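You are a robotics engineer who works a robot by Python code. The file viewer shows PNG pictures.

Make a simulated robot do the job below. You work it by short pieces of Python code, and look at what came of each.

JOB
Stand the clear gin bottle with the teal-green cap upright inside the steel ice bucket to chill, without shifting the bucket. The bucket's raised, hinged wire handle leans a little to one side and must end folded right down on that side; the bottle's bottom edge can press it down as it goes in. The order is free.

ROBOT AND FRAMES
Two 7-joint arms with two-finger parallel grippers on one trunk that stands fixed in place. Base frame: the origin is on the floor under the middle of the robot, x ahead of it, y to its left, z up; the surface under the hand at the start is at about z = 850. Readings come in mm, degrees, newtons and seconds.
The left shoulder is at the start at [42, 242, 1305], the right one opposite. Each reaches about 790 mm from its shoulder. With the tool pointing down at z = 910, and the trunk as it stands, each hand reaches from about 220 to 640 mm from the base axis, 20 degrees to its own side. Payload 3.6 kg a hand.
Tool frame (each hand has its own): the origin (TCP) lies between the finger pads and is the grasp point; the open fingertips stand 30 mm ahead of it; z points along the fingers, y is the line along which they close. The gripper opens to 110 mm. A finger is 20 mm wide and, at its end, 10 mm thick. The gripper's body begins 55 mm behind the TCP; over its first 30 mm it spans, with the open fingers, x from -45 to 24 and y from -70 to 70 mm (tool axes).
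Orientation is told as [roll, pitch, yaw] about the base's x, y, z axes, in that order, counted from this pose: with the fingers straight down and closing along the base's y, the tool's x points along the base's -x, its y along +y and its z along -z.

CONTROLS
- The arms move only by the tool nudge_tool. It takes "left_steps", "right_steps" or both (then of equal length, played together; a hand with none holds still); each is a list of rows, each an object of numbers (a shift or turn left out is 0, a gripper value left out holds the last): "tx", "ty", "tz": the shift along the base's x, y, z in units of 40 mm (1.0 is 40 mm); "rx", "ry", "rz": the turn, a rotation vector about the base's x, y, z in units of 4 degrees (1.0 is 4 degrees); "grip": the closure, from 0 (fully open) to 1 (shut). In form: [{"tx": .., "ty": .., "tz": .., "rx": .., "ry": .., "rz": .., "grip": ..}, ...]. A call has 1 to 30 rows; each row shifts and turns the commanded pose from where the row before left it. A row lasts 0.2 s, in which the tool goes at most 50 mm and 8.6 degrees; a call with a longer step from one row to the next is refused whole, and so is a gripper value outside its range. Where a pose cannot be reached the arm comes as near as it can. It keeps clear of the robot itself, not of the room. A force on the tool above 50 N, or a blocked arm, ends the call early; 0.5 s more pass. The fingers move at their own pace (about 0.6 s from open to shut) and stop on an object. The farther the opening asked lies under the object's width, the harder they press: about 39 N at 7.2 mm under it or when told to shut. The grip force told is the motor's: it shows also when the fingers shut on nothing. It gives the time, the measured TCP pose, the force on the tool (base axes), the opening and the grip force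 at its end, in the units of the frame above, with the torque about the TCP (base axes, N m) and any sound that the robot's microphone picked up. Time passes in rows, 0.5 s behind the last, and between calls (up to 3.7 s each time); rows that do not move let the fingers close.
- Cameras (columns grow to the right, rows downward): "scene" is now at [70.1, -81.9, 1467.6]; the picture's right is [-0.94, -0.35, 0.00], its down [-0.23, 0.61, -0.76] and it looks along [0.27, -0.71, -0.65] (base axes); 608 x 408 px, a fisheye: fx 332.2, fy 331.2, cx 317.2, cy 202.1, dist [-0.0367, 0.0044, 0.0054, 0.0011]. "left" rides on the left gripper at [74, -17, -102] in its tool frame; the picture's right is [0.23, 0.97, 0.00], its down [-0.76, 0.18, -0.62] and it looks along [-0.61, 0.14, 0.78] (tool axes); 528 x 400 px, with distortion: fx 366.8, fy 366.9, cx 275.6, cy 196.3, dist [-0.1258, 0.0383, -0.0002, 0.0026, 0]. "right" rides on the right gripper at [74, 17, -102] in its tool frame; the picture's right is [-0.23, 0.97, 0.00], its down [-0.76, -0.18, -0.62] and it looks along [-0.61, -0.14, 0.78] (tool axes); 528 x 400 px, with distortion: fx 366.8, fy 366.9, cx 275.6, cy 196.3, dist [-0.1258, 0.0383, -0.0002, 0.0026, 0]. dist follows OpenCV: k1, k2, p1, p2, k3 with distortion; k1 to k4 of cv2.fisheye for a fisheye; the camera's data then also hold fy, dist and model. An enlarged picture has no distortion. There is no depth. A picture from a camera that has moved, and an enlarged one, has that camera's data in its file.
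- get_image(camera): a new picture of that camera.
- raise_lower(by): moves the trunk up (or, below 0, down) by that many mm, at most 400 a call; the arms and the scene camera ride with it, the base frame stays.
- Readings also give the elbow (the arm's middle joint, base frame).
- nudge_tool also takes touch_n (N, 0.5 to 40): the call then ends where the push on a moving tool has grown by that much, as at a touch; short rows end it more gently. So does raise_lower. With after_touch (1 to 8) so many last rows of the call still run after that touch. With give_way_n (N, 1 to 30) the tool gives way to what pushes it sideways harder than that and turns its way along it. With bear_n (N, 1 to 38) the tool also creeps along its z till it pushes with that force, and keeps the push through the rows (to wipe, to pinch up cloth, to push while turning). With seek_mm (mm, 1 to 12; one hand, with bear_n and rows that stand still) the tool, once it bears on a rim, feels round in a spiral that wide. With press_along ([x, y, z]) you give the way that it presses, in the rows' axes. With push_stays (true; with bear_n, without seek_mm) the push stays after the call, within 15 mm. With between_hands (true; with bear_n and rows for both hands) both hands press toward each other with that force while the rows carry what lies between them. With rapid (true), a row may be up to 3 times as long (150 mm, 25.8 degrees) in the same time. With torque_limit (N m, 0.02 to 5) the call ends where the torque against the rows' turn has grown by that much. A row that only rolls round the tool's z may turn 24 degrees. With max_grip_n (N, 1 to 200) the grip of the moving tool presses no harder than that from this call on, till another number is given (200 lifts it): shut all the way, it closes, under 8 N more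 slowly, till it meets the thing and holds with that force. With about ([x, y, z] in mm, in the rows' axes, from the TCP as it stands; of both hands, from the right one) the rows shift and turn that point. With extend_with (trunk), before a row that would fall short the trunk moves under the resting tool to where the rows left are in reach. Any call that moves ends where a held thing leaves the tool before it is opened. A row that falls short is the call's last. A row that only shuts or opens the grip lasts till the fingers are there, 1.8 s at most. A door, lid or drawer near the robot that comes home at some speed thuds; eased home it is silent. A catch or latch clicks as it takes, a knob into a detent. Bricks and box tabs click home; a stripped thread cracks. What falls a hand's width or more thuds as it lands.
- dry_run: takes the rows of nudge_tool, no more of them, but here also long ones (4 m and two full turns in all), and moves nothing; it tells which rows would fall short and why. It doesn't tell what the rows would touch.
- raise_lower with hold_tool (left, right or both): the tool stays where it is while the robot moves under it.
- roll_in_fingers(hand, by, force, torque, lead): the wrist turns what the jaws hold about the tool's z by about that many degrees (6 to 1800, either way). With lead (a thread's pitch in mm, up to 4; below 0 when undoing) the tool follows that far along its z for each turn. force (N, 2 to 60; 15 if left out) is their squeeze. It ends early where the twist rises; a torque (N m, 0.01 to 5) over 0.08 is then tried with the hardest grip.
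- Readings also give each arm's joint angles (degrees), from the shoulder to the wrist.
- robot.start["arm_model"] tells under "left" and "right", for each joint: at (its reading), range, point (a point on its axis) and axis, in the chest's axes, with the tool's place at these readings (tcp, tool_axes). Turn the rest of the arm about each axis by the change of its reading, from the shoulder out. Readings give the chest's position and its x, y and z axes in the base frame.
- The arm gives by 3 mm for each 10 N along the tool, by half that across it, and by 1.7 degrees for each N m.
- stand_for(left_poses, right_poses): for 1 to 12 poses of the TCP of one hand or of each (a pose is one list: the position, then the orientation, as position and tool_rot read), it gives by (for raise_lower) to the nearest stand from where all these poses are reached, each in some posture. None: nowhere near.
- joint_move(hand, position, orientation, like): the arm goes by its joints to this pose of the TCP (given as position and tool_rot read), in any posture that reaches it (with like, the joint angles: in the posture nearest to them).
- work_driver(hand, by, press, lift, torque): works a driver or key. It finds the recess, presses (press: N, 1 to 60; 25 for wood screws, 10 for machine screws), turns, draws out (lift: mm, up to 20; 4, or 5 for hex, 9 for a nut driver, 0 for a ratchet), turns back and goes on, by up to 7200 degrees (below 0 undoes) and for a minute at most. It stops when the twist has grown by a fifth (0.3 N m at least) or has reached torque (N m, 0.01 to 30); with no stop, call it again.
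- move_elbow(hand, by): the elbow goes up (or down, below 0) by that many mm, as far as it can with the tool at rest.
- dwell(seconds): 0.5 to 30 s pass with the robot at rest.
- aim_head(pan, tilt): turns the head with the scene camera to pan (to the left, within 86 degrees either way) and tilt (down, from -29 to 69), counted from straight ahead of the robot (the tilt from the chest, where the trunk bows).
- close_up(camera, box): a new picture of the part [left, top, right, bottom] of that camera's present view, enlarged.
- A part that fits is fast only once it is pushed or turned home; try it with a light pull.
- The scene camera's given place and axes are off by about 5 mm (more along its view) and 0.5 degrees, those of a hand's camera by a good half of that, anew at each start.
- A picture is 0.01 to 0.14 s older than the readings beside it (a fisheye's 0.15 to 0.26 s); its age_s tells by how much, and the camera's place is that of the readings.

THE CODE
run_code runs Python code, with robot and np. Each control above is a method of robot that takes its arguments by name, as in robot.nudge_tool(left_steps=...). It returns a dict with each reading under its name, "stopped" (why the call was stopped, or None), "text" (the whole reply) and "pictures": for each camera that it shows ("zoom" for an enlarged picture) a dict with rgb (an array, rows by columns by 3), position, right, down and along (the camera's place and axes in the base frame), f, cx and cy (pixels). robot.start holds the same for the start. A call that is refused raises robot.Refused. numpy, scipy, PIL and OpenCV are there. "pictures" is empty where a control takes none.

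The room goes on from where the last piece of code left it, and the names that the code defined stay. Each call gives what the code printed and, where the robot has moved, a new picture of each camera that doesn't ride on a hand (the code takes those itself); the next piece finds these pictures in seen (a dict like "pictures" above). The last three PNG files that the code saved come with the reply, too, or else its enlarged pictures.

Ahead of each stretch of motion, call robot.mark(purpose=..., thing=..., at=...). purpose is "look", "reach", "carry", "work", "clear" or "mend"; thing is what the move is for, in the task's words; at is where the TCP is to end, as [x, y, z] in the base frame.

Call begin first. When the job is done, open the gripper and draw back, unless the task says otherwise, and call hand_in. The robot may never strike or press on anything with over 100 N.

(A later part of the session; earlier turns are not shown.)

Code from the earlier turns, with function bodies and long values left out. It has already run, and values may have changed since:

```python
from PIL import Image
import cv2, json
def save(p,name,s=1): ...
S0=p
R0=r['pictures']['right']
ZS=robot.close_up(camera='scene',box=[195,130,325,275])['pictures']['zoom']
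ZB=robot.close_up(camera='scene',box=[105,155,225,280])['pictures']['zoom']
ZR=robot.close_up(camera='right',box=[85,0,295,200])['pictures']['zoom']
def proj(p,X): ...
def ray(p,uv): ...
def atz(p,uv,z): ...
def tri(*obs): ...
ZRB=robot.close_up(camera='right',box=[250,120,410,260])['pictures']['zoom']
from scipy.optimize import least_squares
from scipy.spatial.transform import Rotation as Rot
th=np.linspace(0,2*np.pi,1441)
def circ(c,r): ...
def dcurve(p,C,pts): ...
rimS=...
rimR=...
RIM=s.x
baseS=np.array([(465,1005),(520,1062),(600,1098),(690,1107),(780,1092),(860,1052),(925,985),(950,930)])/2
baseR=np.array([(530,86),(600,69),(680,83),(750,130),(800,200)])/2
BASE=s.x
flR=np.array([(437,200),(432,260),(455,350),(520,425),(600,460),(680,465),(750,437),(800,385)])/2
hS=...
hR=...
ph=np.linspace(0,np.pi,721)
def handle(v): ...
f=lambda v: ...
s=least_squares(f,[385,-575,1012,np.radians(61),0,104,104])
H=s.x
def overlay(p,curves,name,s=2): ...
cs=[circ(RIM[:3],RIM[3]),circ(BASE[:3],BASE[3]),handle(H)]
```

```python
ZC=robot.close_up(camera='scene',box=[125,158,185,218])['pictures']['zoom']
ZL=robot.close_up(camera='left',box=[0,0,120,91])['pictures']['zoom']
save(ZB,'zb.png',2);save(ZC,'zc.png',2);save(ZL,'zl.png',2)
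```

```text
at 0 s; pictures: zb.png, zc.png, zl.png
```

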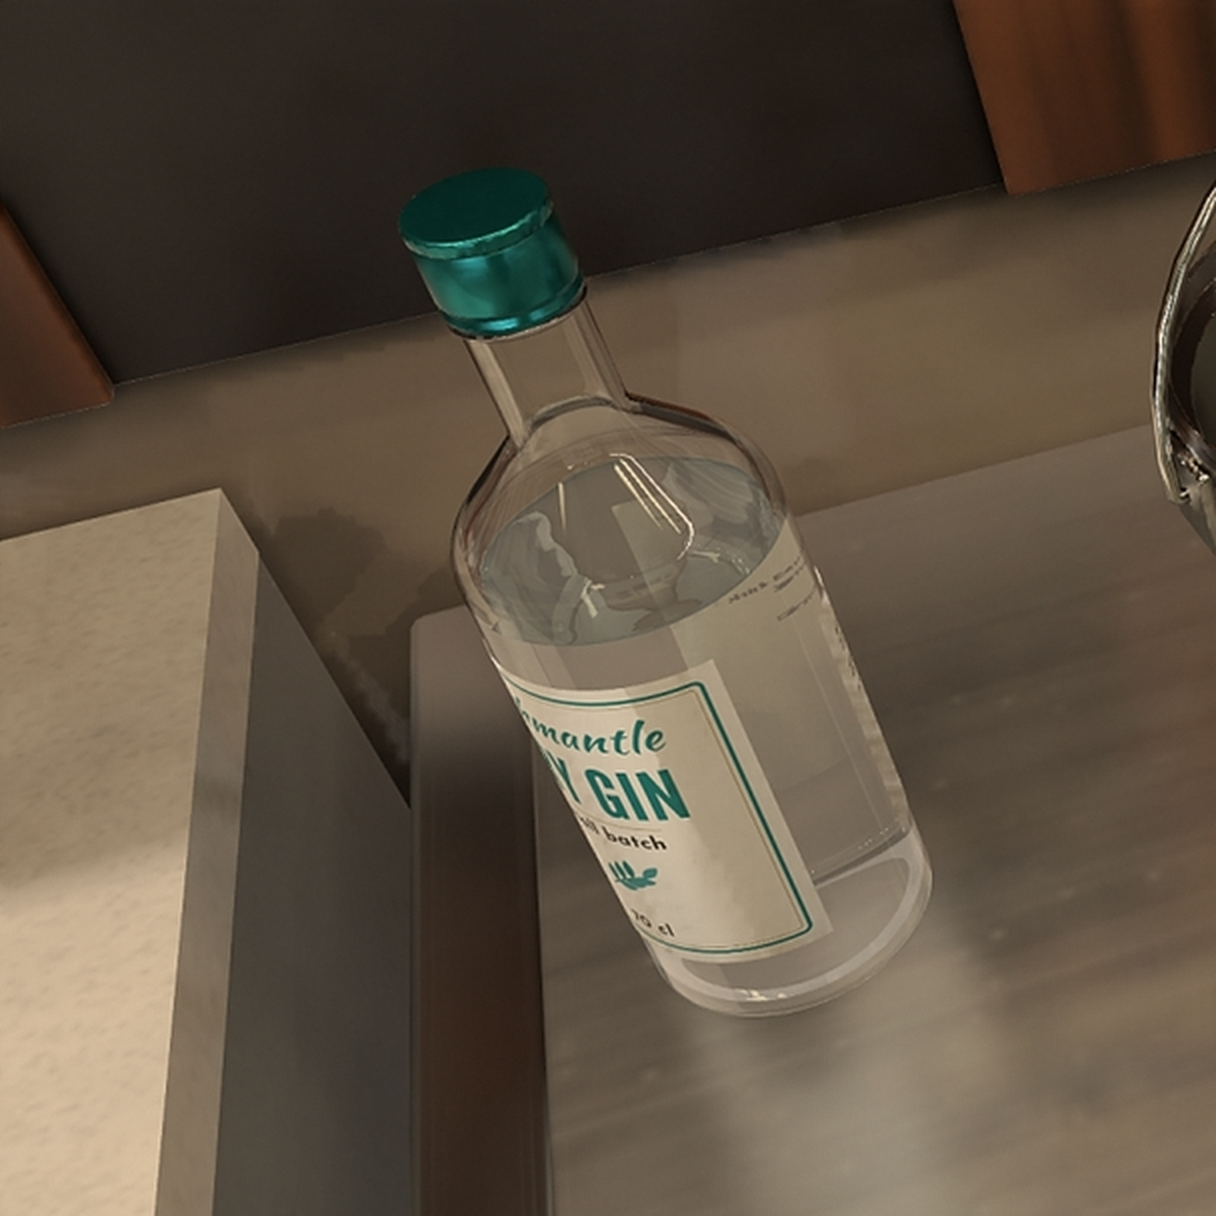

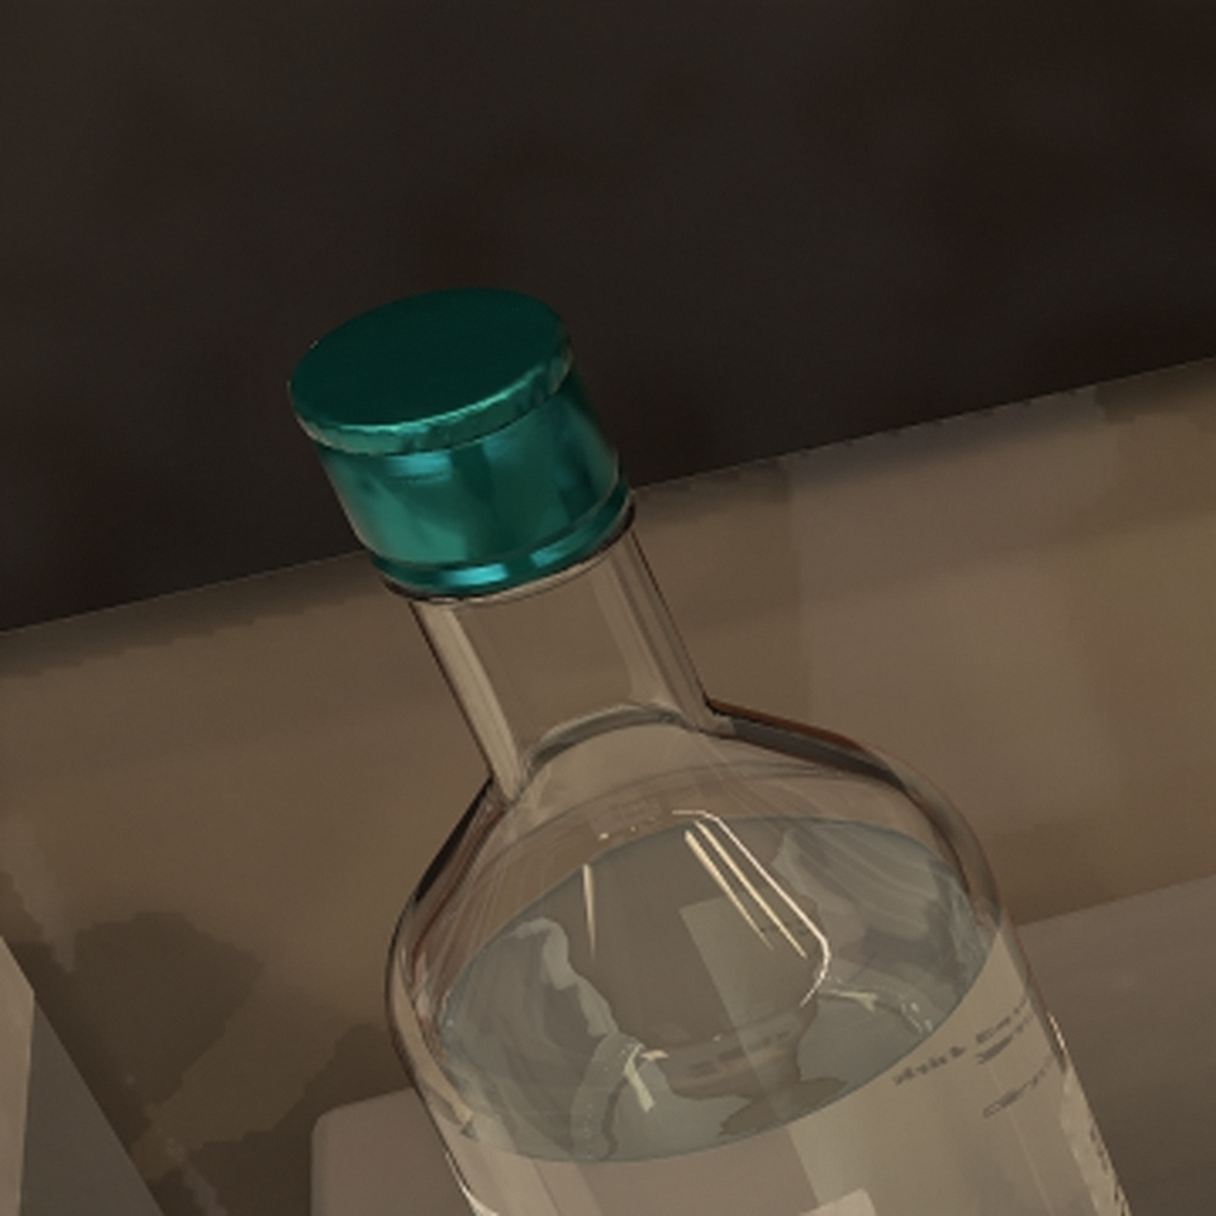

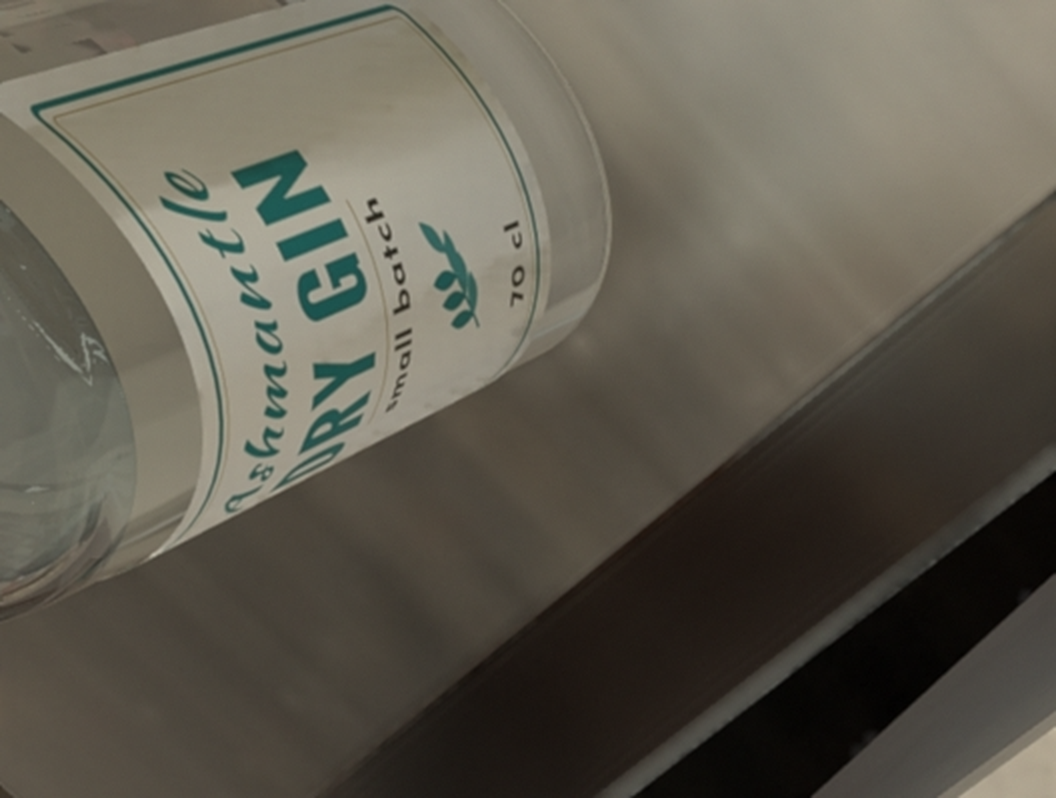

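```python
def corr(p,e):
    q=dict(p);R=Rot.from_rotvec(np.radians(e[3:6])).as_matrix()
    q['position']=p['position']+e[:3]
    for k in('right','down','along'): q[k]=R@p[k]
    return q
def P2(a): return (np.array(a,float)+0.5)/2-0.5
def sil(p,pts,c,r):
    d=ray(p,pts)[:,:2];d/=np.linalg.norm(d,axis=1,keepdims=True);o=np.array(c[:2])-p['position'][:2]
    return np.abs(d[:,0]*o[1]-d[:,1]*o[0])-r
capT=P2([(290,385),(320,340),(390,300),(470,287),(540,300),(567,330),(540,370),(470,410),(390,428),(320,420)])
capB=P2([(385,578),(430,597),(490,595),(560,571),(610,537),(630,505)])
capBR=P2([(528,704),(555,686),(590,681),(625,687)])
bbB=P2([(680,997),(745,1017),(820,1005),(885,967),(925,915)])
bbR=P2([(375,115),(430,78),(490,63),(545,73),(585,103)])
bbL=P2([(520,20),(570,90),(603,170),(610,240),(595,300)])
def res(v,show=False):
    eS,eR,eL=v[0:6],v[6:12],v[12:18]
    bx,by,zr,rr,z0,rb,zh,az,tilt,a,b,gx,gy,gr,zt,rc,zc,rn,zf,rf=v[18:38]
    X1,X2=v[38:41],v[41:44]
    zs,zb,zcc=[corr(p,eS) for p in(ZS,ZB,ZC)];zr_,zrb=[corr(p,eR) for p in(ZR,ZRB)];zl=corr(ZL,eL)
    h=handle([bx,by,zh,az,tilt,a,b])
    R={}
    R['prior']=np.r_[eS[:3]/4,eS[3:]/.35,eR[:3]/2.2,eR[3:]/.2,eL[:3]/2.2,eL[3:]/.2,(z0-850)/10,(zf-z0-4)/3]
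    R['rim']=np.r_[dcurve(zs,circ((bx,by,zr),rr),rimS),dcurve(zr_,circ((bx,by,zr),rr),rimR)]/2
    R['base']=np.r_[dcurve(zs,circ((bx,by,z0),rb),baseS),dcurve(zr_,circ((bx,by,z0),rb),baseR)]/1.5
    R['floor']=np.r_[dcurve(zr_,circ((bx,by,zf),rf),flR),proj(zr_,(bx,by,zf))[0]-P2((629,288))]/1.5
    R['h']=np.r_[dcurve(zs,h,hS),dcurve(zr_,h,hR),proj(zs,h[0])[0]-[153,319]]/2
    R['bsil']=np.r_[sil(zb,P2([(490,655),(560,785),(640,935),(800,540),(860,685),(915,825)]),(gx,gy),gr),sil(zrb,P2([(354,220),(367,370),(380,480),(622,190),(680,380)]),(gx,gy),gr),sil(zl,P2([(160,555),(350,453),(540,355)]),(gx,gy),gr)]/.7
    R['neck']=np.r_[sil(zcc,P2([(420,622),(485,758),(640,545),(700,685)]),(gx,gy),rn),sil(zrb,P2([(506,640),(513,700),(630,620),(640,680)]),(gx,gy),rn)]/.7
    R['cap']=np.r_[dcurve(zcc,circ((gx,gy,zt),rc),capT)/3,dcurve(zcc,circ((gx,gy,zc),rc),capB)/3,dcurve(zrb,circ((gx,gy,zc),rc),capBR)/2]
    R['bb']=np.r_[dcurve(zb,circ((gx,gy,z0+2),gr-1),bbB),dcurve(zrb,circ((gx,gy,z0+2),gr-1),bbR),dcurve(zl,circ((gx,gy,z0+2),gr-1),bbL)]/2
    R['pts']=np.r_[proj(zb,X1)[0]-P2((703,683)),proj(zrb,X1)[0]-P2((598,326)),proj(zl,X1)[0]-P2((33,109)),proj(zb,X2)[0]-P2((811,929)),proj(zrb,X2)[0]-P2((549,122)),proj(zl,X2)[0]-P2((391,6))]
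    if show:
        for k in R: print(k,R[k].round(1))
    return np.concatenate(list(R.values()))
X1,e=tri((ZB,P2((703,683))),(ZRB,P2((598,326))),(ZL,P2((33,109))));print(X1,e)
X2,e=tri((ZB,P2((811,929))),(ZRB,P2((549,122))),(ZL,P2((391,6))));print(X2,e)
v0=np.r_[np.zeros(18),384,-572,1035,93,850,81,1012,1.0,.2,103,104,X1[0]+30,X1[1]-25,40,1090,17,1065,14,854,79,X1,X2]
s=least_squares(res,v0,x_scale=np.r_[[3,3,3,.3,.3,.3]*3,np.ones(7),.01,.01,np.ones(17)]);V=s.x;res(V,True)
sd=np.sqrt(np.diag(np.linalg.inv(s.jac.T@s.jac)))
print(V[:18].round(2))
for n,x,d in zip('bx,by,zr,rr,z0,rb,zh,az,tilt,a,b,gx,gy,gr,zt,rc,zc,rn,zf,rf'.split(','),V[18:38],sd[18:38]): print(n,round(x,3),round(d,3))
print(np.degrees(V[25:27]))
```

```text
[ 542.49036757 -405.89523235  985.57808072] [np.float64(3.095907590581992), np.float64(2.0256652300392775), np.float64(1.9527391990063543)]
[ 542.89844963 -405.2650154   881.85104458] [np.float64(3.594766041108676), np.float64(2.4710220281943585), np.float64(2.374658640146614)]
prior [ 0.8 -0.5 -1.6 -0.7  0.9 -0.7 -0.4 -0.1  1.7 -0.5  0.2  0.7 -0.1  0.4
 -0.7  0.4  0.8 -0.3 -0.7 -0.8]
rim [-0.2 -0.2 -0.2 -0.6  0.7  1.2  1.5  0.5 -0.5 -1.  -0.4  0.7  0.6  0.7
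 -0.2  0.5  0.3 -0.1  0.  -0.4 -0.5 -0.6 -0.6  0.8  0.6 -0.9 -0.9 -0.5
 -0.2 -0.5  0.1]
base [ 0.2  0.5 -0.1 -0.4 -0.7  0.1  1.   0.8 -0.4 -0.9 -1.  -0.   0.6]
floor [ 0.1  0.5 -0.4 -0.3  0.8  0.2 -0.1 -0.8 -0.2  0.4]
h [ 0.5 -0.  -0.6 -1.4 -0.8 -0.7 -0.4 -0.3  0.5  0.1  0.3  0.5 -0.8 -0.9
  0.6  1.2  0.5  0.1 -0.3  0.8  0.8  0.2  0.3  1.  -0.5 -1.7  0.7  0.1]
bsil [ 0.1 -0.6 -1.2 -1.4 -0.1  0.   0.3  0.8 -0.2  0.2  1.2  0.3  0.1  0.6]
neck [-0.3 -0.3 -0.5 -0.5  0.1  0.8  0.9 -0.2]
cap [ 0.2  0.3 -0.2  0.2  0.6 -0.3  0.3  0.3  0.2  0.2 -9.5 -1.8  3.8  3.7
 -1.5 -7.2  0.1  6.5  6.8  1. ]
bb [ 0.1  0.1 -0.4 -0.5 -0.7 -0.   1.4  0.9  0.4  0.2  0.1  0.4  0.2 -0.1
 -0.9]
pts [-2.4 -2.5 -1.1 -4.1  0.1  0.5 -1.6 -1.5 -0.9 -2.3  0.3  0.1]
[ 3.19 -2.02 -6.51 -0.24  0.32 -0.23 -0.85 -0.18  3.76 -0.09  0.03  0.14
 -0.12  0.79 -1.45  0.08  0.17 -0.05]
bx 384.461 2.114
by -576.06 3.003
zr 1029.411 3.555
rr 93.908 0.794
z0 842.877 4.861
rb 81.367 0.907
zh 1015.211 3.923
az 1.051 0.016
tilt 0.399 0.024
a 103.431 0.955
b 95.133 2.0
gx 576.469 3.082
gy -428.681 2.34
gr 41.5 0.379
zt 1113.477 2.96
rc 16.765 0.355
zc 1069.317 3.254
rn 14.69 0.273
zf 844.551 5.304
rf 80.662 1.014
[60.21300411 22.84285242]
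at 0 s; pictures: none, as the robot has not moved
```

```python
v0=V.copy();v0[18+16]=1090
s=least_squares(res,v0,x_scale=np.r_[[3,3,3,.3,.3,.3]*3,np.ones(7),.01,.01,np.ones(17)]);V=s.x;res(V,True)
sd=np.sqrt(np.diag(np.linalg.inv(s.jac.T@s.jac)))
print(V[:18].round(2))
names='bx,by,zr,rr,z0,rb,zh,az,tilt,a,b,gx,gy,gr,zt,rc,zc,rn,zf,rf'.split(',')
for n,x,d in zip(names,V[18:38],sd[18:38]): print(n,round(x,3),round(d,3))
M=dict(zip(names,V[18:38]))
print(np.degrees(V[25:27]))
ZG=robot.close_up(camera='scene',box=[205,180,245,220])['pictures']['zoom'];save(ZG,'zg.png')
cs=[circ((M['bx'],M['by'],M['zr']),M['rr']),circ((M['bx'],M['by'],M['z0']),M['rb']),handle([M[k] for k in 'bx by zh az tilt a b'.split()])]
overlay(corr(ZS,V[:6]),cs,'zs.png');overlay(corr(ZR,V[6:12]),cs,'zr.png')
```

```text
prior [ 0.7 -0.4 -0.2 -0.2  1.  -1.  -0.1 -0.1  0.4 -0.7 -0.   0.7 -0.2  0.3
 -0.2  0.3  0.6 -0.1 -0.6 -0.1]
rim [-0.7 -0.7 -0.8 -1.2  0.   0.3  0.4 -0.6 -1.1 -1.3 -0.5  0.8  0.8  0.8
 -0.3  0.4  0.4  0.1  0.5  0.4  0.4  0.3  0.2  1.6  1.4 -0.2 -0.5 -0.4
 -0.3 -0.6 -0.1]
base [-0.6  0.4  0.2  0.1 -0.3  0.1  0.5 -0.4 -0.2 -0.4 -0.5  0.4  0.9]
floor [ 0.3  0.6 -0.5 -0.4  0.6  0.1 -0.1 -0.6 -0.1  0.1]
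h [ 0.6  0.5  0.2 -0.6 -0.2 -0.3 -0.2 -0.3  0.4 -0.1  0.2  0.6 -0.5 -0.5
 -0.3  0.6  0.4  0.2 -0.   0.7  0.4 -0.4 -0.5  0.3 -0.7 -1.3  0.6  0.1]
bsil [ 0.2 -0.2 -0.6 -1.4 -0.4 -0.4  0.3  0.7 -0.3 -0.1  1.  -0.1 -0.3  0.3]
neck [-0.5 -0.4 -0.2 -0.3 -0.   0.7  0.9 -0.2]
cap [ 0.1  0.2 -0.3  0.   0.2 -0.9 -0.   0.1  0.1  0.3  0.3 -0.2 -0.3  0.1
  0.2  0.3 -0.1 -0.4  0.1  0.3]
bb [-0.1  0.3 -0.  -0.1 -0.2 -0.8  0.3 -0.2 -0.4 -0.1 -0.1  0.3  0.2 -0.
 -0.7]
pts [-0.6 -0.4 -0.2 -1.  -0.1  0.2 -0.1 -0.6 -0.1 -0.2  0.3 -0.1]
[ 2.75 -1.46 -0.77 -0.06  0.35 -0.35 -0.32 -0.18  0.96 -0.13 -0.01  0.14
 -0.51  0.62 -0.45  0.07  0.13 -0.03]
bx 383.268 2.106
by -574.69 2.985
zr 1032.914 3.525
rr 93.12 0.787
z0 844.205 4.841
rb 80.128 0.887
zh 1016.308 3.914
az 1.014 0.015
tilt 0.329 0.022
a 102.02 0.932
b 98.981 2.094
gx 576.845 3.077
gy -428.99 2.338
gr 41.591 0.379
zt 1116.876 2.937
rc 16.576 0.338
zc 1089.236 3.115
rn 14.706 0.273
zf 847.929 5.275
rf 80.073 1.01
[58.12149863 18.83324071]
at 0 s; pictures: zg.png, zs.png, zr.png
```

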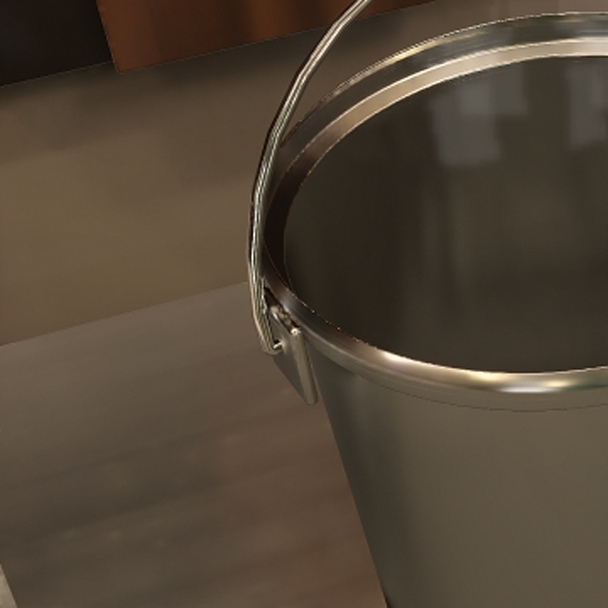

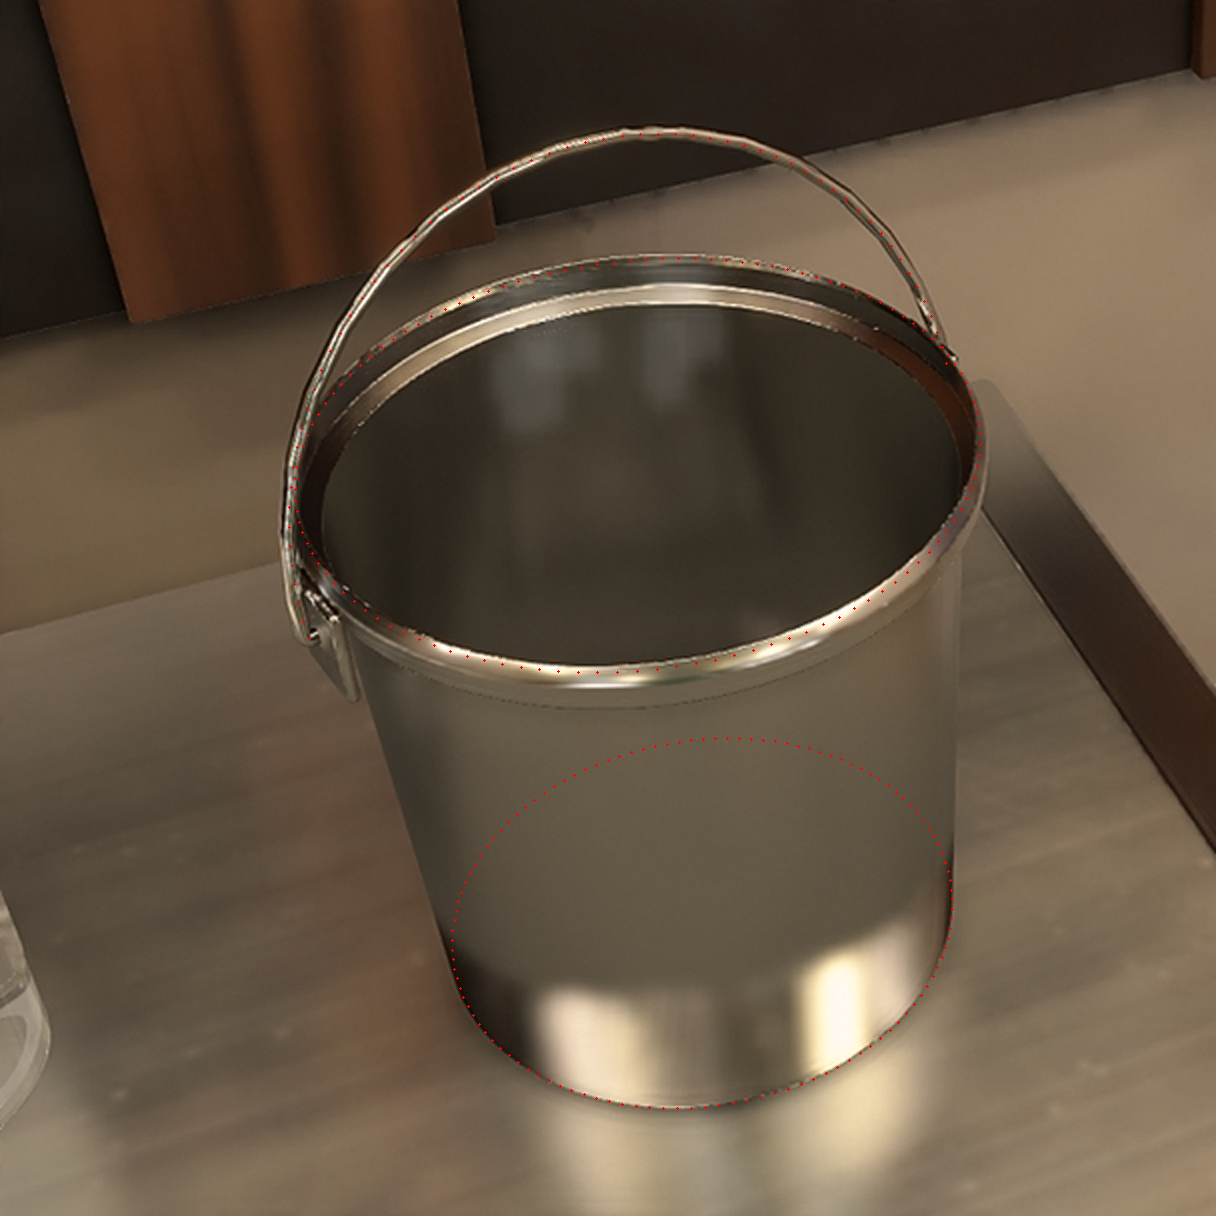

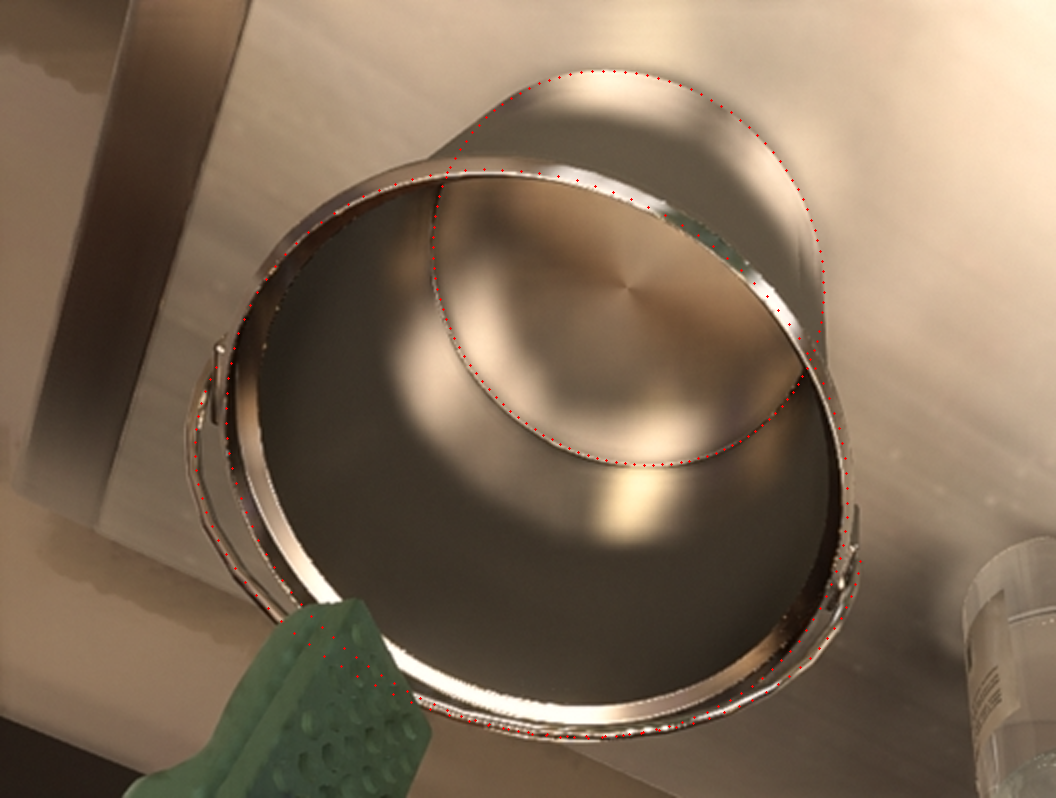

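```python
print('wall',tri((ZS,P2((130,322))),(R0,P2((400,480)))),tri((ZS,P2((497,240))),(R0,P2((300,432)))))
print(atz(ZS,P2([(130,322),(497,240),(1190,70)]),0))
for uv in [(108,55),(90,92),(0,125),(90,142)]:
    d=ray(S0,uv)[0];print(uv,[(S0['position']+d*t).round() for t in (700,1000,1300,1600)])
from scipy.interpolate import CubicSpline, PchipInterpolator
B=np.array([M['bx'],M['by']]);U=np.array([np.cos(M['az']),np.sin(M['az'])]);N=np.array([U[1],-U[0]])
def un(u,n,z): return np.r_[B+u*U+n*N,z]
def path(way,n,ease=True):
    way=np.array(way,float);d=np.r_[0,np.cumsum(np.linalg.norm(np.diff(way,axis=0),axis=1))]
    sp=PchipInterpolator(d,way);t=np.linspace(0,1,n+1)
    if ease: t=0.75*(t*t*(3-2*t))+0.25*t
    return sp(t*d[-1])
def rows(P,yaw=None,grip=None):
    out=[]
    for i,d in enumerate(np.diff(P,axis=0)):
        r=dict(tx=float(d[0]/40),ty=float(d[1]/40),tz=float(d[2]/40))
        if yaw is not None: r['rz']=float((yaw[i+1]-yaw[i])/4)
        if grip is not None: r['grip']=float(grip[i+1])
        out.append(r)
    return out
p0=np.array(robot.start['right_position']);G=np.array([M['gx'],M['gy']])
P=path([p0,(450,-440,1275),(555,-431,1215),np.r_[G,1170]],12)
t=np.linspace(0,1,13);yaw=58*(0.75*t*t*(3-2*t)+.25*t)
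A1=rows(P,yaw,0.36*t)
W=[np.r_[G,1170],np.r_[G,1095],np.r_[G,1140],un(200,30,1260),un(140,-35,1325),un(60,-48,1340),un(0,-25,1340),un(0,20,1325),un(0,55,1298),un(0,80,1290),un(0,0,1290),un(0,0,1098),un(0,0,1230)]
print(robot.dry_run(right_steps=A1+rows(np.array(W)))['text'])
```

```text
wall (array([ 659.15015328, -677.93600267,  939.16816248]), [np.float64(2.1078650838290702), np.float64(2.1078650838291)]) (array([ 531.78722948, -710.48655705,  989.17392282]), [np.float64(9.161088321166314), np.float64(9.161088321166368)])
[[ 1714.37276956 -1739.55461361     0.        ]
 [ 1449.91500881 -1999.09812048     0.        ]
 [  892.62573425 -2589.76682196     0.        ]]
(108, 55) [array([ 647., -464., 1361.]), array([ 894., -627., 1315.]), array([1141., -791., 1269.]), array([1389., -955., 1223.])]
(90, 92) [array([ 666., -411., 1303.]), array([ 921., -552., 1233.]), array([1176., -693., 1162.]), array([1431., -835., 1092.])]
(0, 125) [array([ 741., -228., 1330.]), array([1028., -291., 1271.]), array([1315., -354., 1212.]), array([1603., -417., 1154.])]
(90, 142) [array([ 656., -369., 1213.]), array([ 906., -493., 1104.]), array([1157., -616.,  995.]), array([1408., -739.,  887.])]
every row is in reach
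at 0 s; pictures: scene
```

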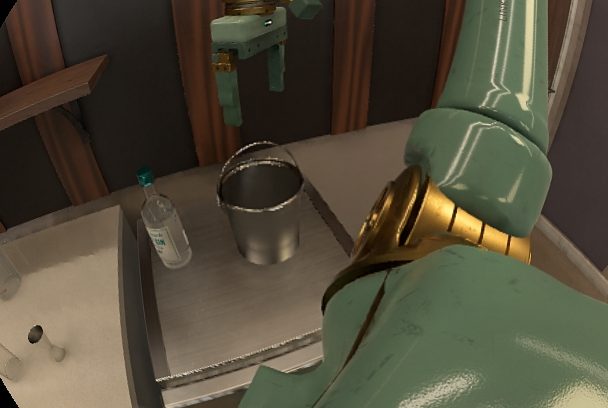

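```python
ZH=robot.close_up(camera='scene',box=[0,35,130,165])['pictures']['zoom'];save(ZH,'zh.png',2)
ZW=robot.close_up(camera='right',box=[0,130,260,300])['pictures']['zoom'];save(ZW,'zw.png',2)
ZL2=robot.close_up(camera='left',box=[0,130,180,280])['pictures']['zoom'];save(ZL2,'zl2.png',2)
```

```text
at 0 s; pictures: zh.png, zw.png, zl2.png
```

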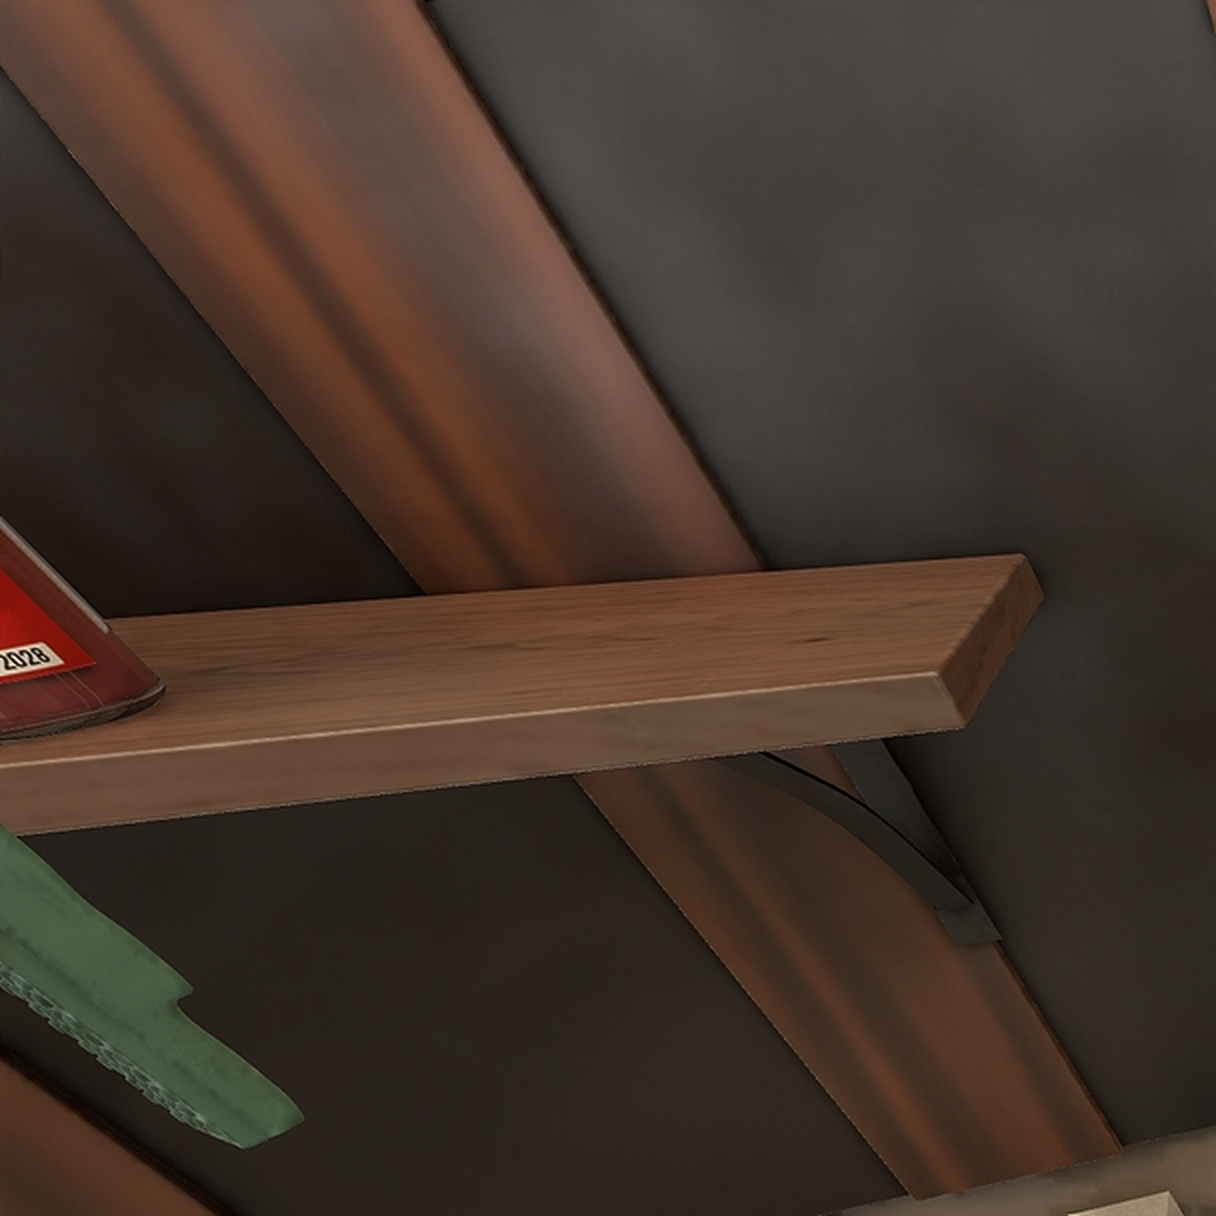

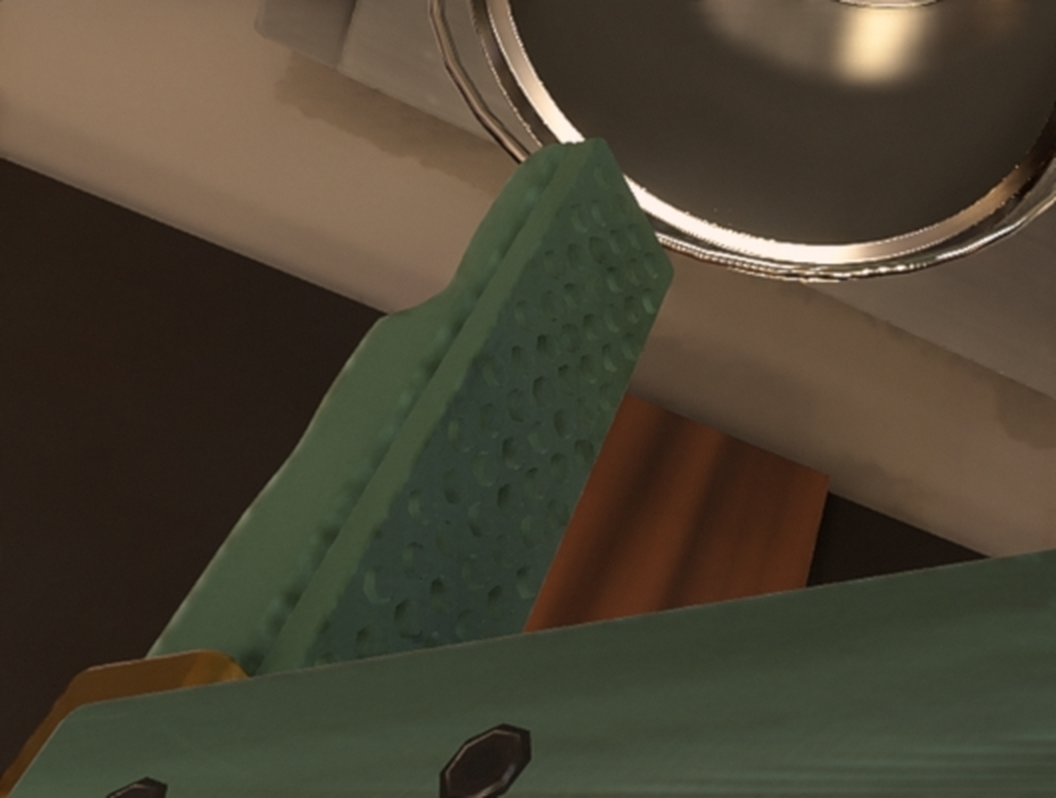

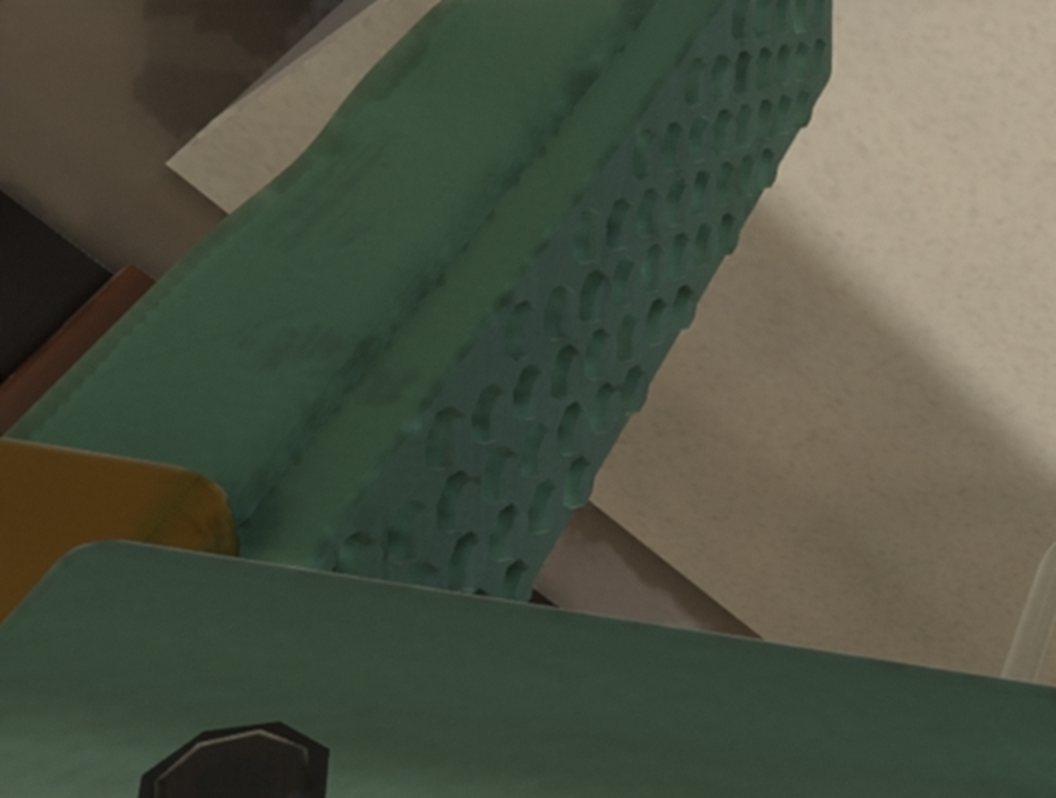

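```python
eS,eR,eL=V[:6],V[6:12],V[12:18]
W1,e=tri((corr(ZS,eS),P2((130,322))),(corr(ZW,eR),P2((828,477))));print(W1,e)
W2,e=tri((corr(ZH,eS),P2((1118,1153))),(corr(ZL2,eL),P2((134,265))));print(W2,e)
Q=atz(corr(ZS,eS),P2([(130,322),(497,240),(1200,78)]),W1[2]);print(Q)
dw=W2-Q[2];dw[2]=0;dw/=np.linalg.norm(dw);nw=np.array([dw[1],-dw[0],0]);print(dw,nw)
zh=corr(ZH,eS);d=ray(zh,P2((1023,554)))[0];t=(W1-zh['position'])@nw/(d@nw);C1=zh['position']+t*d;print('shelf back',C1)
F=atz(zh,P2([(937,673),(0,765)]),C1[2]);print('front',F,(W1-F)@nw)
print('bottle to wall',(W1-np.r_[G,0])@nw,'bucket',(W1-np.r_[B,0])@nw,'bottle to shelf corner',np.linalg.norm(F[0,:2]-G),(F[0,:2]-G)@U,(F[0,:2]-G)@N)
ZA=robot.close_up(camera='scene',box=[195,0,335,135])['pictures']['zoom'];save(ZA,'za.png')
```

```text
[ 648.83797648 -675.50121793  943.27922794] [np.float64(0.4524102992271975), np.float64(0.4524102992272161)]
[ 849.89691929 -467.54637006  947.74361516] [np.float64(0.9270146899397409), np.float64(0.9270146899397721)]
[[ 649.47774957 -675.68502592  943.27922794]
 [ 555.69911921 -768.07110032  943.27922794]
 [ 351.33753192 -974.41947799  943.27922794]]
[0.70123588 0.71292933 0.        ] [ 0.71292933 -0.70123588  0.        ]
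shelf back [ 771.35177829 -550.94443882 1336.47991117]
front [[ 597.85386605 -379.33554313 1336.47991117]
 [ 778.11781001 -199.10920017 1336.47991117]] [244.03006666 241.8957921 ]
bottle to wall 224.1890337179199 bucket 260.02463263958975 bottle to shelf corner 53.91586834942197 53.26020849751623 -8.382782990946476
at 0 s; pictures: za.png
```

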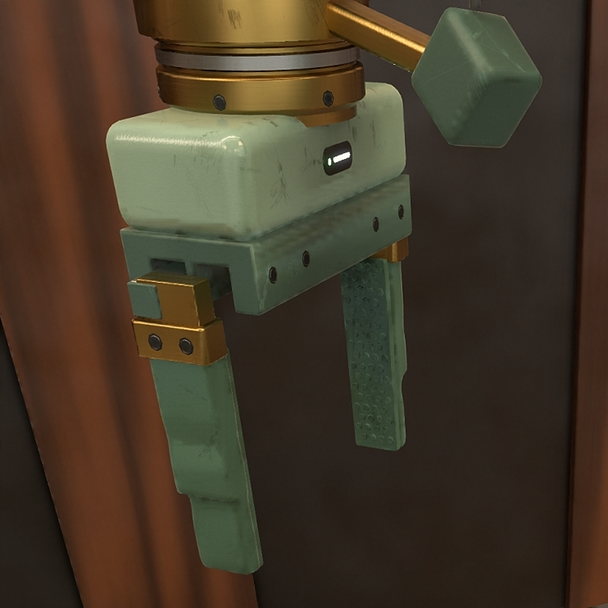

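```python
def z_on_axis(p,uv,c):
    d=ray(p,uv);o=np.array(c[:2])-p['position'][:2]
    t=(d[:,:2]@o)/(d[:,:2]**2).sum(1);return p['position'][2]+t*d[:,2]
print('neck bottom',z_on_axis(corr(ZC,eS),P2([(493,773),(708,700)]),G))
print('cam in ZA',proj(corr(ZA,eS),R0['position']))
def Rrpy(a): return Rot.from_euler('xyz',a,degrees=True)
def rows6(P,Rs=None,grip=None):
    out=rows(P,None,grip)
    if Rs is not None:
        for i,r in enumerate(out):
            v=np.degrees((Rs[i+1]*Rs[i].inv()).as_rotvec())/4
            r.update(rx=float(v[0]),ry=float(v[1]),rz=float(v[2]))
    return out
def slerp(Ra,Rb,ts):
    v=(Rb*Ra.inv()).as_rotvec();return [Rot.from_rotvec(v*t)*Ra for t in ts]
def ease(n):
    t=np.linspace(0,1,n+1);return 0.75*t*t*(3-2*t)+.25*t
for pp,al in[(25,-32),(30,-32),(25,-20),(25,-45)]:
    RG=Rrpy([0,-(90-pp),al]);zt=RG.apply([0,0,-1]);g=np.r_[G,1071];pre=g-85*zt
    n=14;P=path([p0,(400,-405,1200),pre],n)
    A1=rows6(P,slerp(Rrpy(robot.start['right_tool_rot']),RG,ease(n)),0.3*np.linspace(0,1,n+1))
    W=[pre,g,g+[0,0,30],un(200,30,1200),un(140,-35,1300),un(60,-48,1315),un(0,-25,1315),un(0,20,1300),un(0,55,1275),un(0,139,1265),un(0,139,1230),un(0,139,1275),un(0,0,1275),un(0,0,1075),un(0,-90,1130)]
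    r=robot.dry_run(right_steps=A1+rows(np.array(W)));print(pp,al,r['text'])
```

```text
neck bottom [1051.43979897 1051.29229112]
cam in ZA [[460.01844239 119.38618599]]
25 -32 every row is in reach
30 -32 every row is in reach
25 -20 every row is in reach
25 -45 right hand would fall short: row 28 (row 28: joint 4 at its end (1 is at the shoulder); short by 9.0 mm and 0.0 degrees; the last pose is in reach with the trunk moved by 50.0 mm; with extend_with the robot looks for a place from which the rows are in reach)
at 0 s; pictures: scene
```

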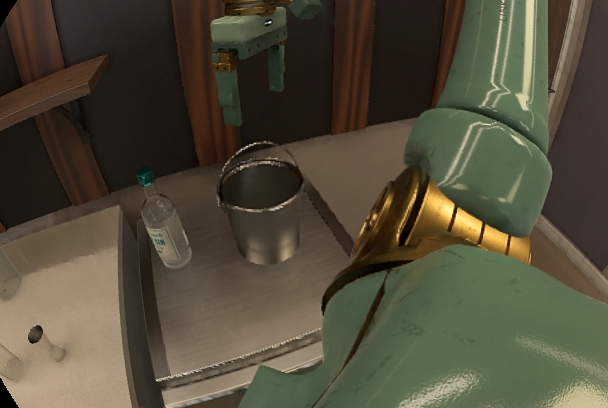

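```python
from scipy.spatial import cKDTree
def box(x,y,z,s=8):
    g=np.meshgrid(*[np.linspace(a,b,max(2,int((b-a)/s)+1)) for a,b in(x,y,z)]);return np.c_[g[0].ravel(),g[1].ravel(),g[2].ravel()]
def cyl(c,r0,r1,z0,z1):
    return np.vstack([circ((c[0],c[1],z),r)[::20] for z,r in zip(np.linspace(z0,z1,25),np.linspace(r0,r1,25))])
def handpts(op):
    return np.vstack([box((-10,10),(op/2,op/2+18),(-55,30)),box((-10,10),(-op/2-18,-op/2),(-55,30)),box((-45,24),(-70,70),(-115,-55)),box((52,104),(-5,42),(-135,-88)),cyl((0,0),45,60,-115,-250)])
def bottlepts(c,zb): return np.vstack([cyl(c,42,42,zb,zb+180),cyl(c,42,15,zb+180,zb+207),cyl(c,17,17,zb+207,zb+273),cyl(c,0,42,zb,zb)])
sh=box((149,500),(692,936),(1312,1337));SH=np.outer(sh[:,0],dw)+np.outer(sh[:,1],nw)+np.outer(sh[:,2],[0,0,1])
OB=dict(shelf=cKDTree(SH),bucket=cKDTree(cyl(B,81,97,844,1034)),handle=cKDTree(handle([M[k] for k in 'bx by zh az tilt a b'.split()])))
BT=cKDTree(bottlepts(G,844))
RG=Rrpy([0,-65,-30]);ZT=RG.apply([0,0,-1]);g=np.r_[G,1069.5];pre=g-80*ZT
R00=Rot.from_matrix(np.diag([-1,1,-1.]))
n=14;P=path([p0,(385,-400,1200),g-125*ZT+[0,0,8],pre],n);Rs=slerp(Rrpy(robot.start['right_tool_rot']),RG,ease(n));gr=0.33*np.linspace(0,1,n+1)
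A1=rows6(P,Rs,gr)
for p_,R_,g_ in list(zip(P,Rs,gr))+[(g,RG,.33)]:
    X=(R_*R00).apply(handpts(110*(1-g_)))+p_
    print(p_.round(),{k:round(t.query(X)[0].min()) for k,t in OB.items()},round(BT.query(X)[0].min()),X[:,2].min().round())
print(np.linalg.norm(np.diff(P,axis=0),axis=1).round(),[round(4*np.linalg.norm([r['rx'],r['ry'],r['rz']]),1) for r in A1])
print(robot.dry_run(right_steps=A1)['text'])
```

```text
[ 296. -451. 1312.] {'shelf': 259, 'bucket': 248, 'handle': 213} 305 1282.0
[ 300. -447. 1305.] {'shelf': 255, 'bucket': 241, 'handle': 206} 296 1274.0
[ 308. -442. 1292.] {'shelf': 248, 'bucket': 229, 'handle': 196} 281 1260.0
[ 319. -434. 1276.] {'shelf': 239, 'bucket': 213, 'handle': 183} 261 1242.0
[ 333. -425. 1257.] {'shelf': 228, 'bucket': 195, 'handle': 167} 237 1222.0
[ 350. -416. 1236.] {'shelf': 216, 'bucket': 175, 'handle': 151} 211 1200.0
[ 370. -406. 1215.] {'shelf': 204, 'bucket': 155, 'handle': 134} 185 1179.0
[ 391. -398. 1195.] {'shelf': 194, 'bucket': 136, 'handle': 119} 158 1159.0
[ 414. -388. 1176.] {'shelf': 185, 'bucket': 120, 'handle': 106} 133 1142.0
[ 439. -379. 1158.] {'shelf': 178, 'bucket': 109, 'handle': 96} 110 1126.0
[ 462. -374. 1143.] {'shelf': 174, 'bucket': 103, 'handle': 91} 90 1113.0
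[ 481. -372. 1128.] {'shelf': 173, 'bucket': 100, 'handle': 89} 70 1090.0
[ 496. -379. 1117.] {'shelf': 173, 'bucket': 96, 'handle': 87} 55 1070.0
[ 508. -387. 1108.] {'shelf': 173, 'bucket': 92, 'handle': 85} 44 1055.0
[ 514. -393. 1103.] {'shelf': 174, 'bucket': 91, 'handle': 84} 38 1046.0
[ 577. -429. 1070.] {'shelf': 172, 'bucket': 71, 'handle': 64} 18 1012.0
[10. 16. 21. 25. 28. 30. 31. 32. 31. 28. 24. 20. 16. 10.] [np.float64(2.0), np.float64(3.4), np.float64(4.6), np.float64(5.5), np.float64(6.2), np.float64(6.7), np.float64(6.9), np.float64(6.9), np.float64(6.7), np.float64(6.2), np.float64(5.5), np.float64(4.6), np.float64(3.4), np.float64(2.0)]
every row is in reach
at 0 s; pictures: scene
```

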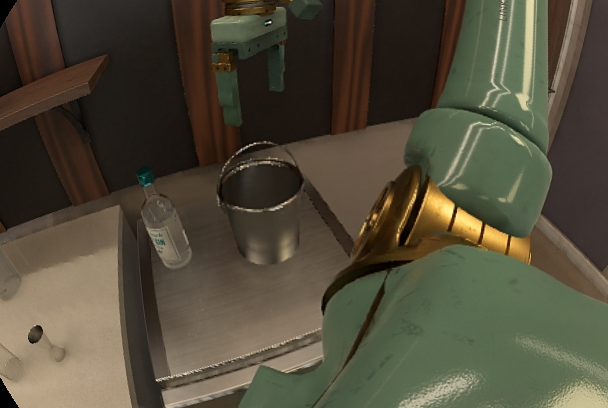

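```python
P=path([p0,(400,-405,1195),pre],n);A1=rows6(P,Rs,gr)
print(min(OB['handle'].query((R_*R00).apply(handpts(110*(1-g_)))+p_)[0].min() for p_,R_,g_ in zip(P,Rs,gr)))
robot.mark(purpose='reach',thing='gin bottle',at=[float(x) for x in g])
r=robot.nudge_tool(right_steps=A1)
def show(r): print('stopped',r['stopped']);print('\n'.join(l for l in r['text'].split('\n') if not l.startswith('left')))
show(r)
R1=robot.get_image(camera='right')['pictures']['right']
overlay(corr(R1,np.zeros(6)),[circ((*G,M['zt']),M['rc'])[::4],circ((*G,M['zc']),M['rc'])[::4],circ((*G,1051.4),M['rn'])[::4]],'r.png')
```

```text
72.18214523966492
stopped None
time_s: 3.5
right_position: [512.2, -393.5, 1102.3]
right_tool_rot: [0.4, -64.8, -30.4]
right_ft_force: [-0.4, -0.3, -0.2]
right_moment: [0.04, 0.0, 0.0]
right_opening: 73.1
right_finger_force: 0.1
right_joint angles: [-57.0, 129.3, 26.1, 120.6, 41.3, -87.3, 156.4]
right_elbow: [235.9, -474.6, 1383.1]
right joints allow a turn about the tool's z of: [20.0, -340.0]
trunk travel left (down, up): [-419.0, 344.0]
chest position: [23.2, -0.2, 1305.5]
chest axes: [[0.9981, 0.0, -0.0622], [0.0, 1.0, 0.0003], [0.0622, -0.0003, 0.9981]]
head pan, tilt: [-69.3, 40.8]
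at 3 s; pictures: scene, r.png
```

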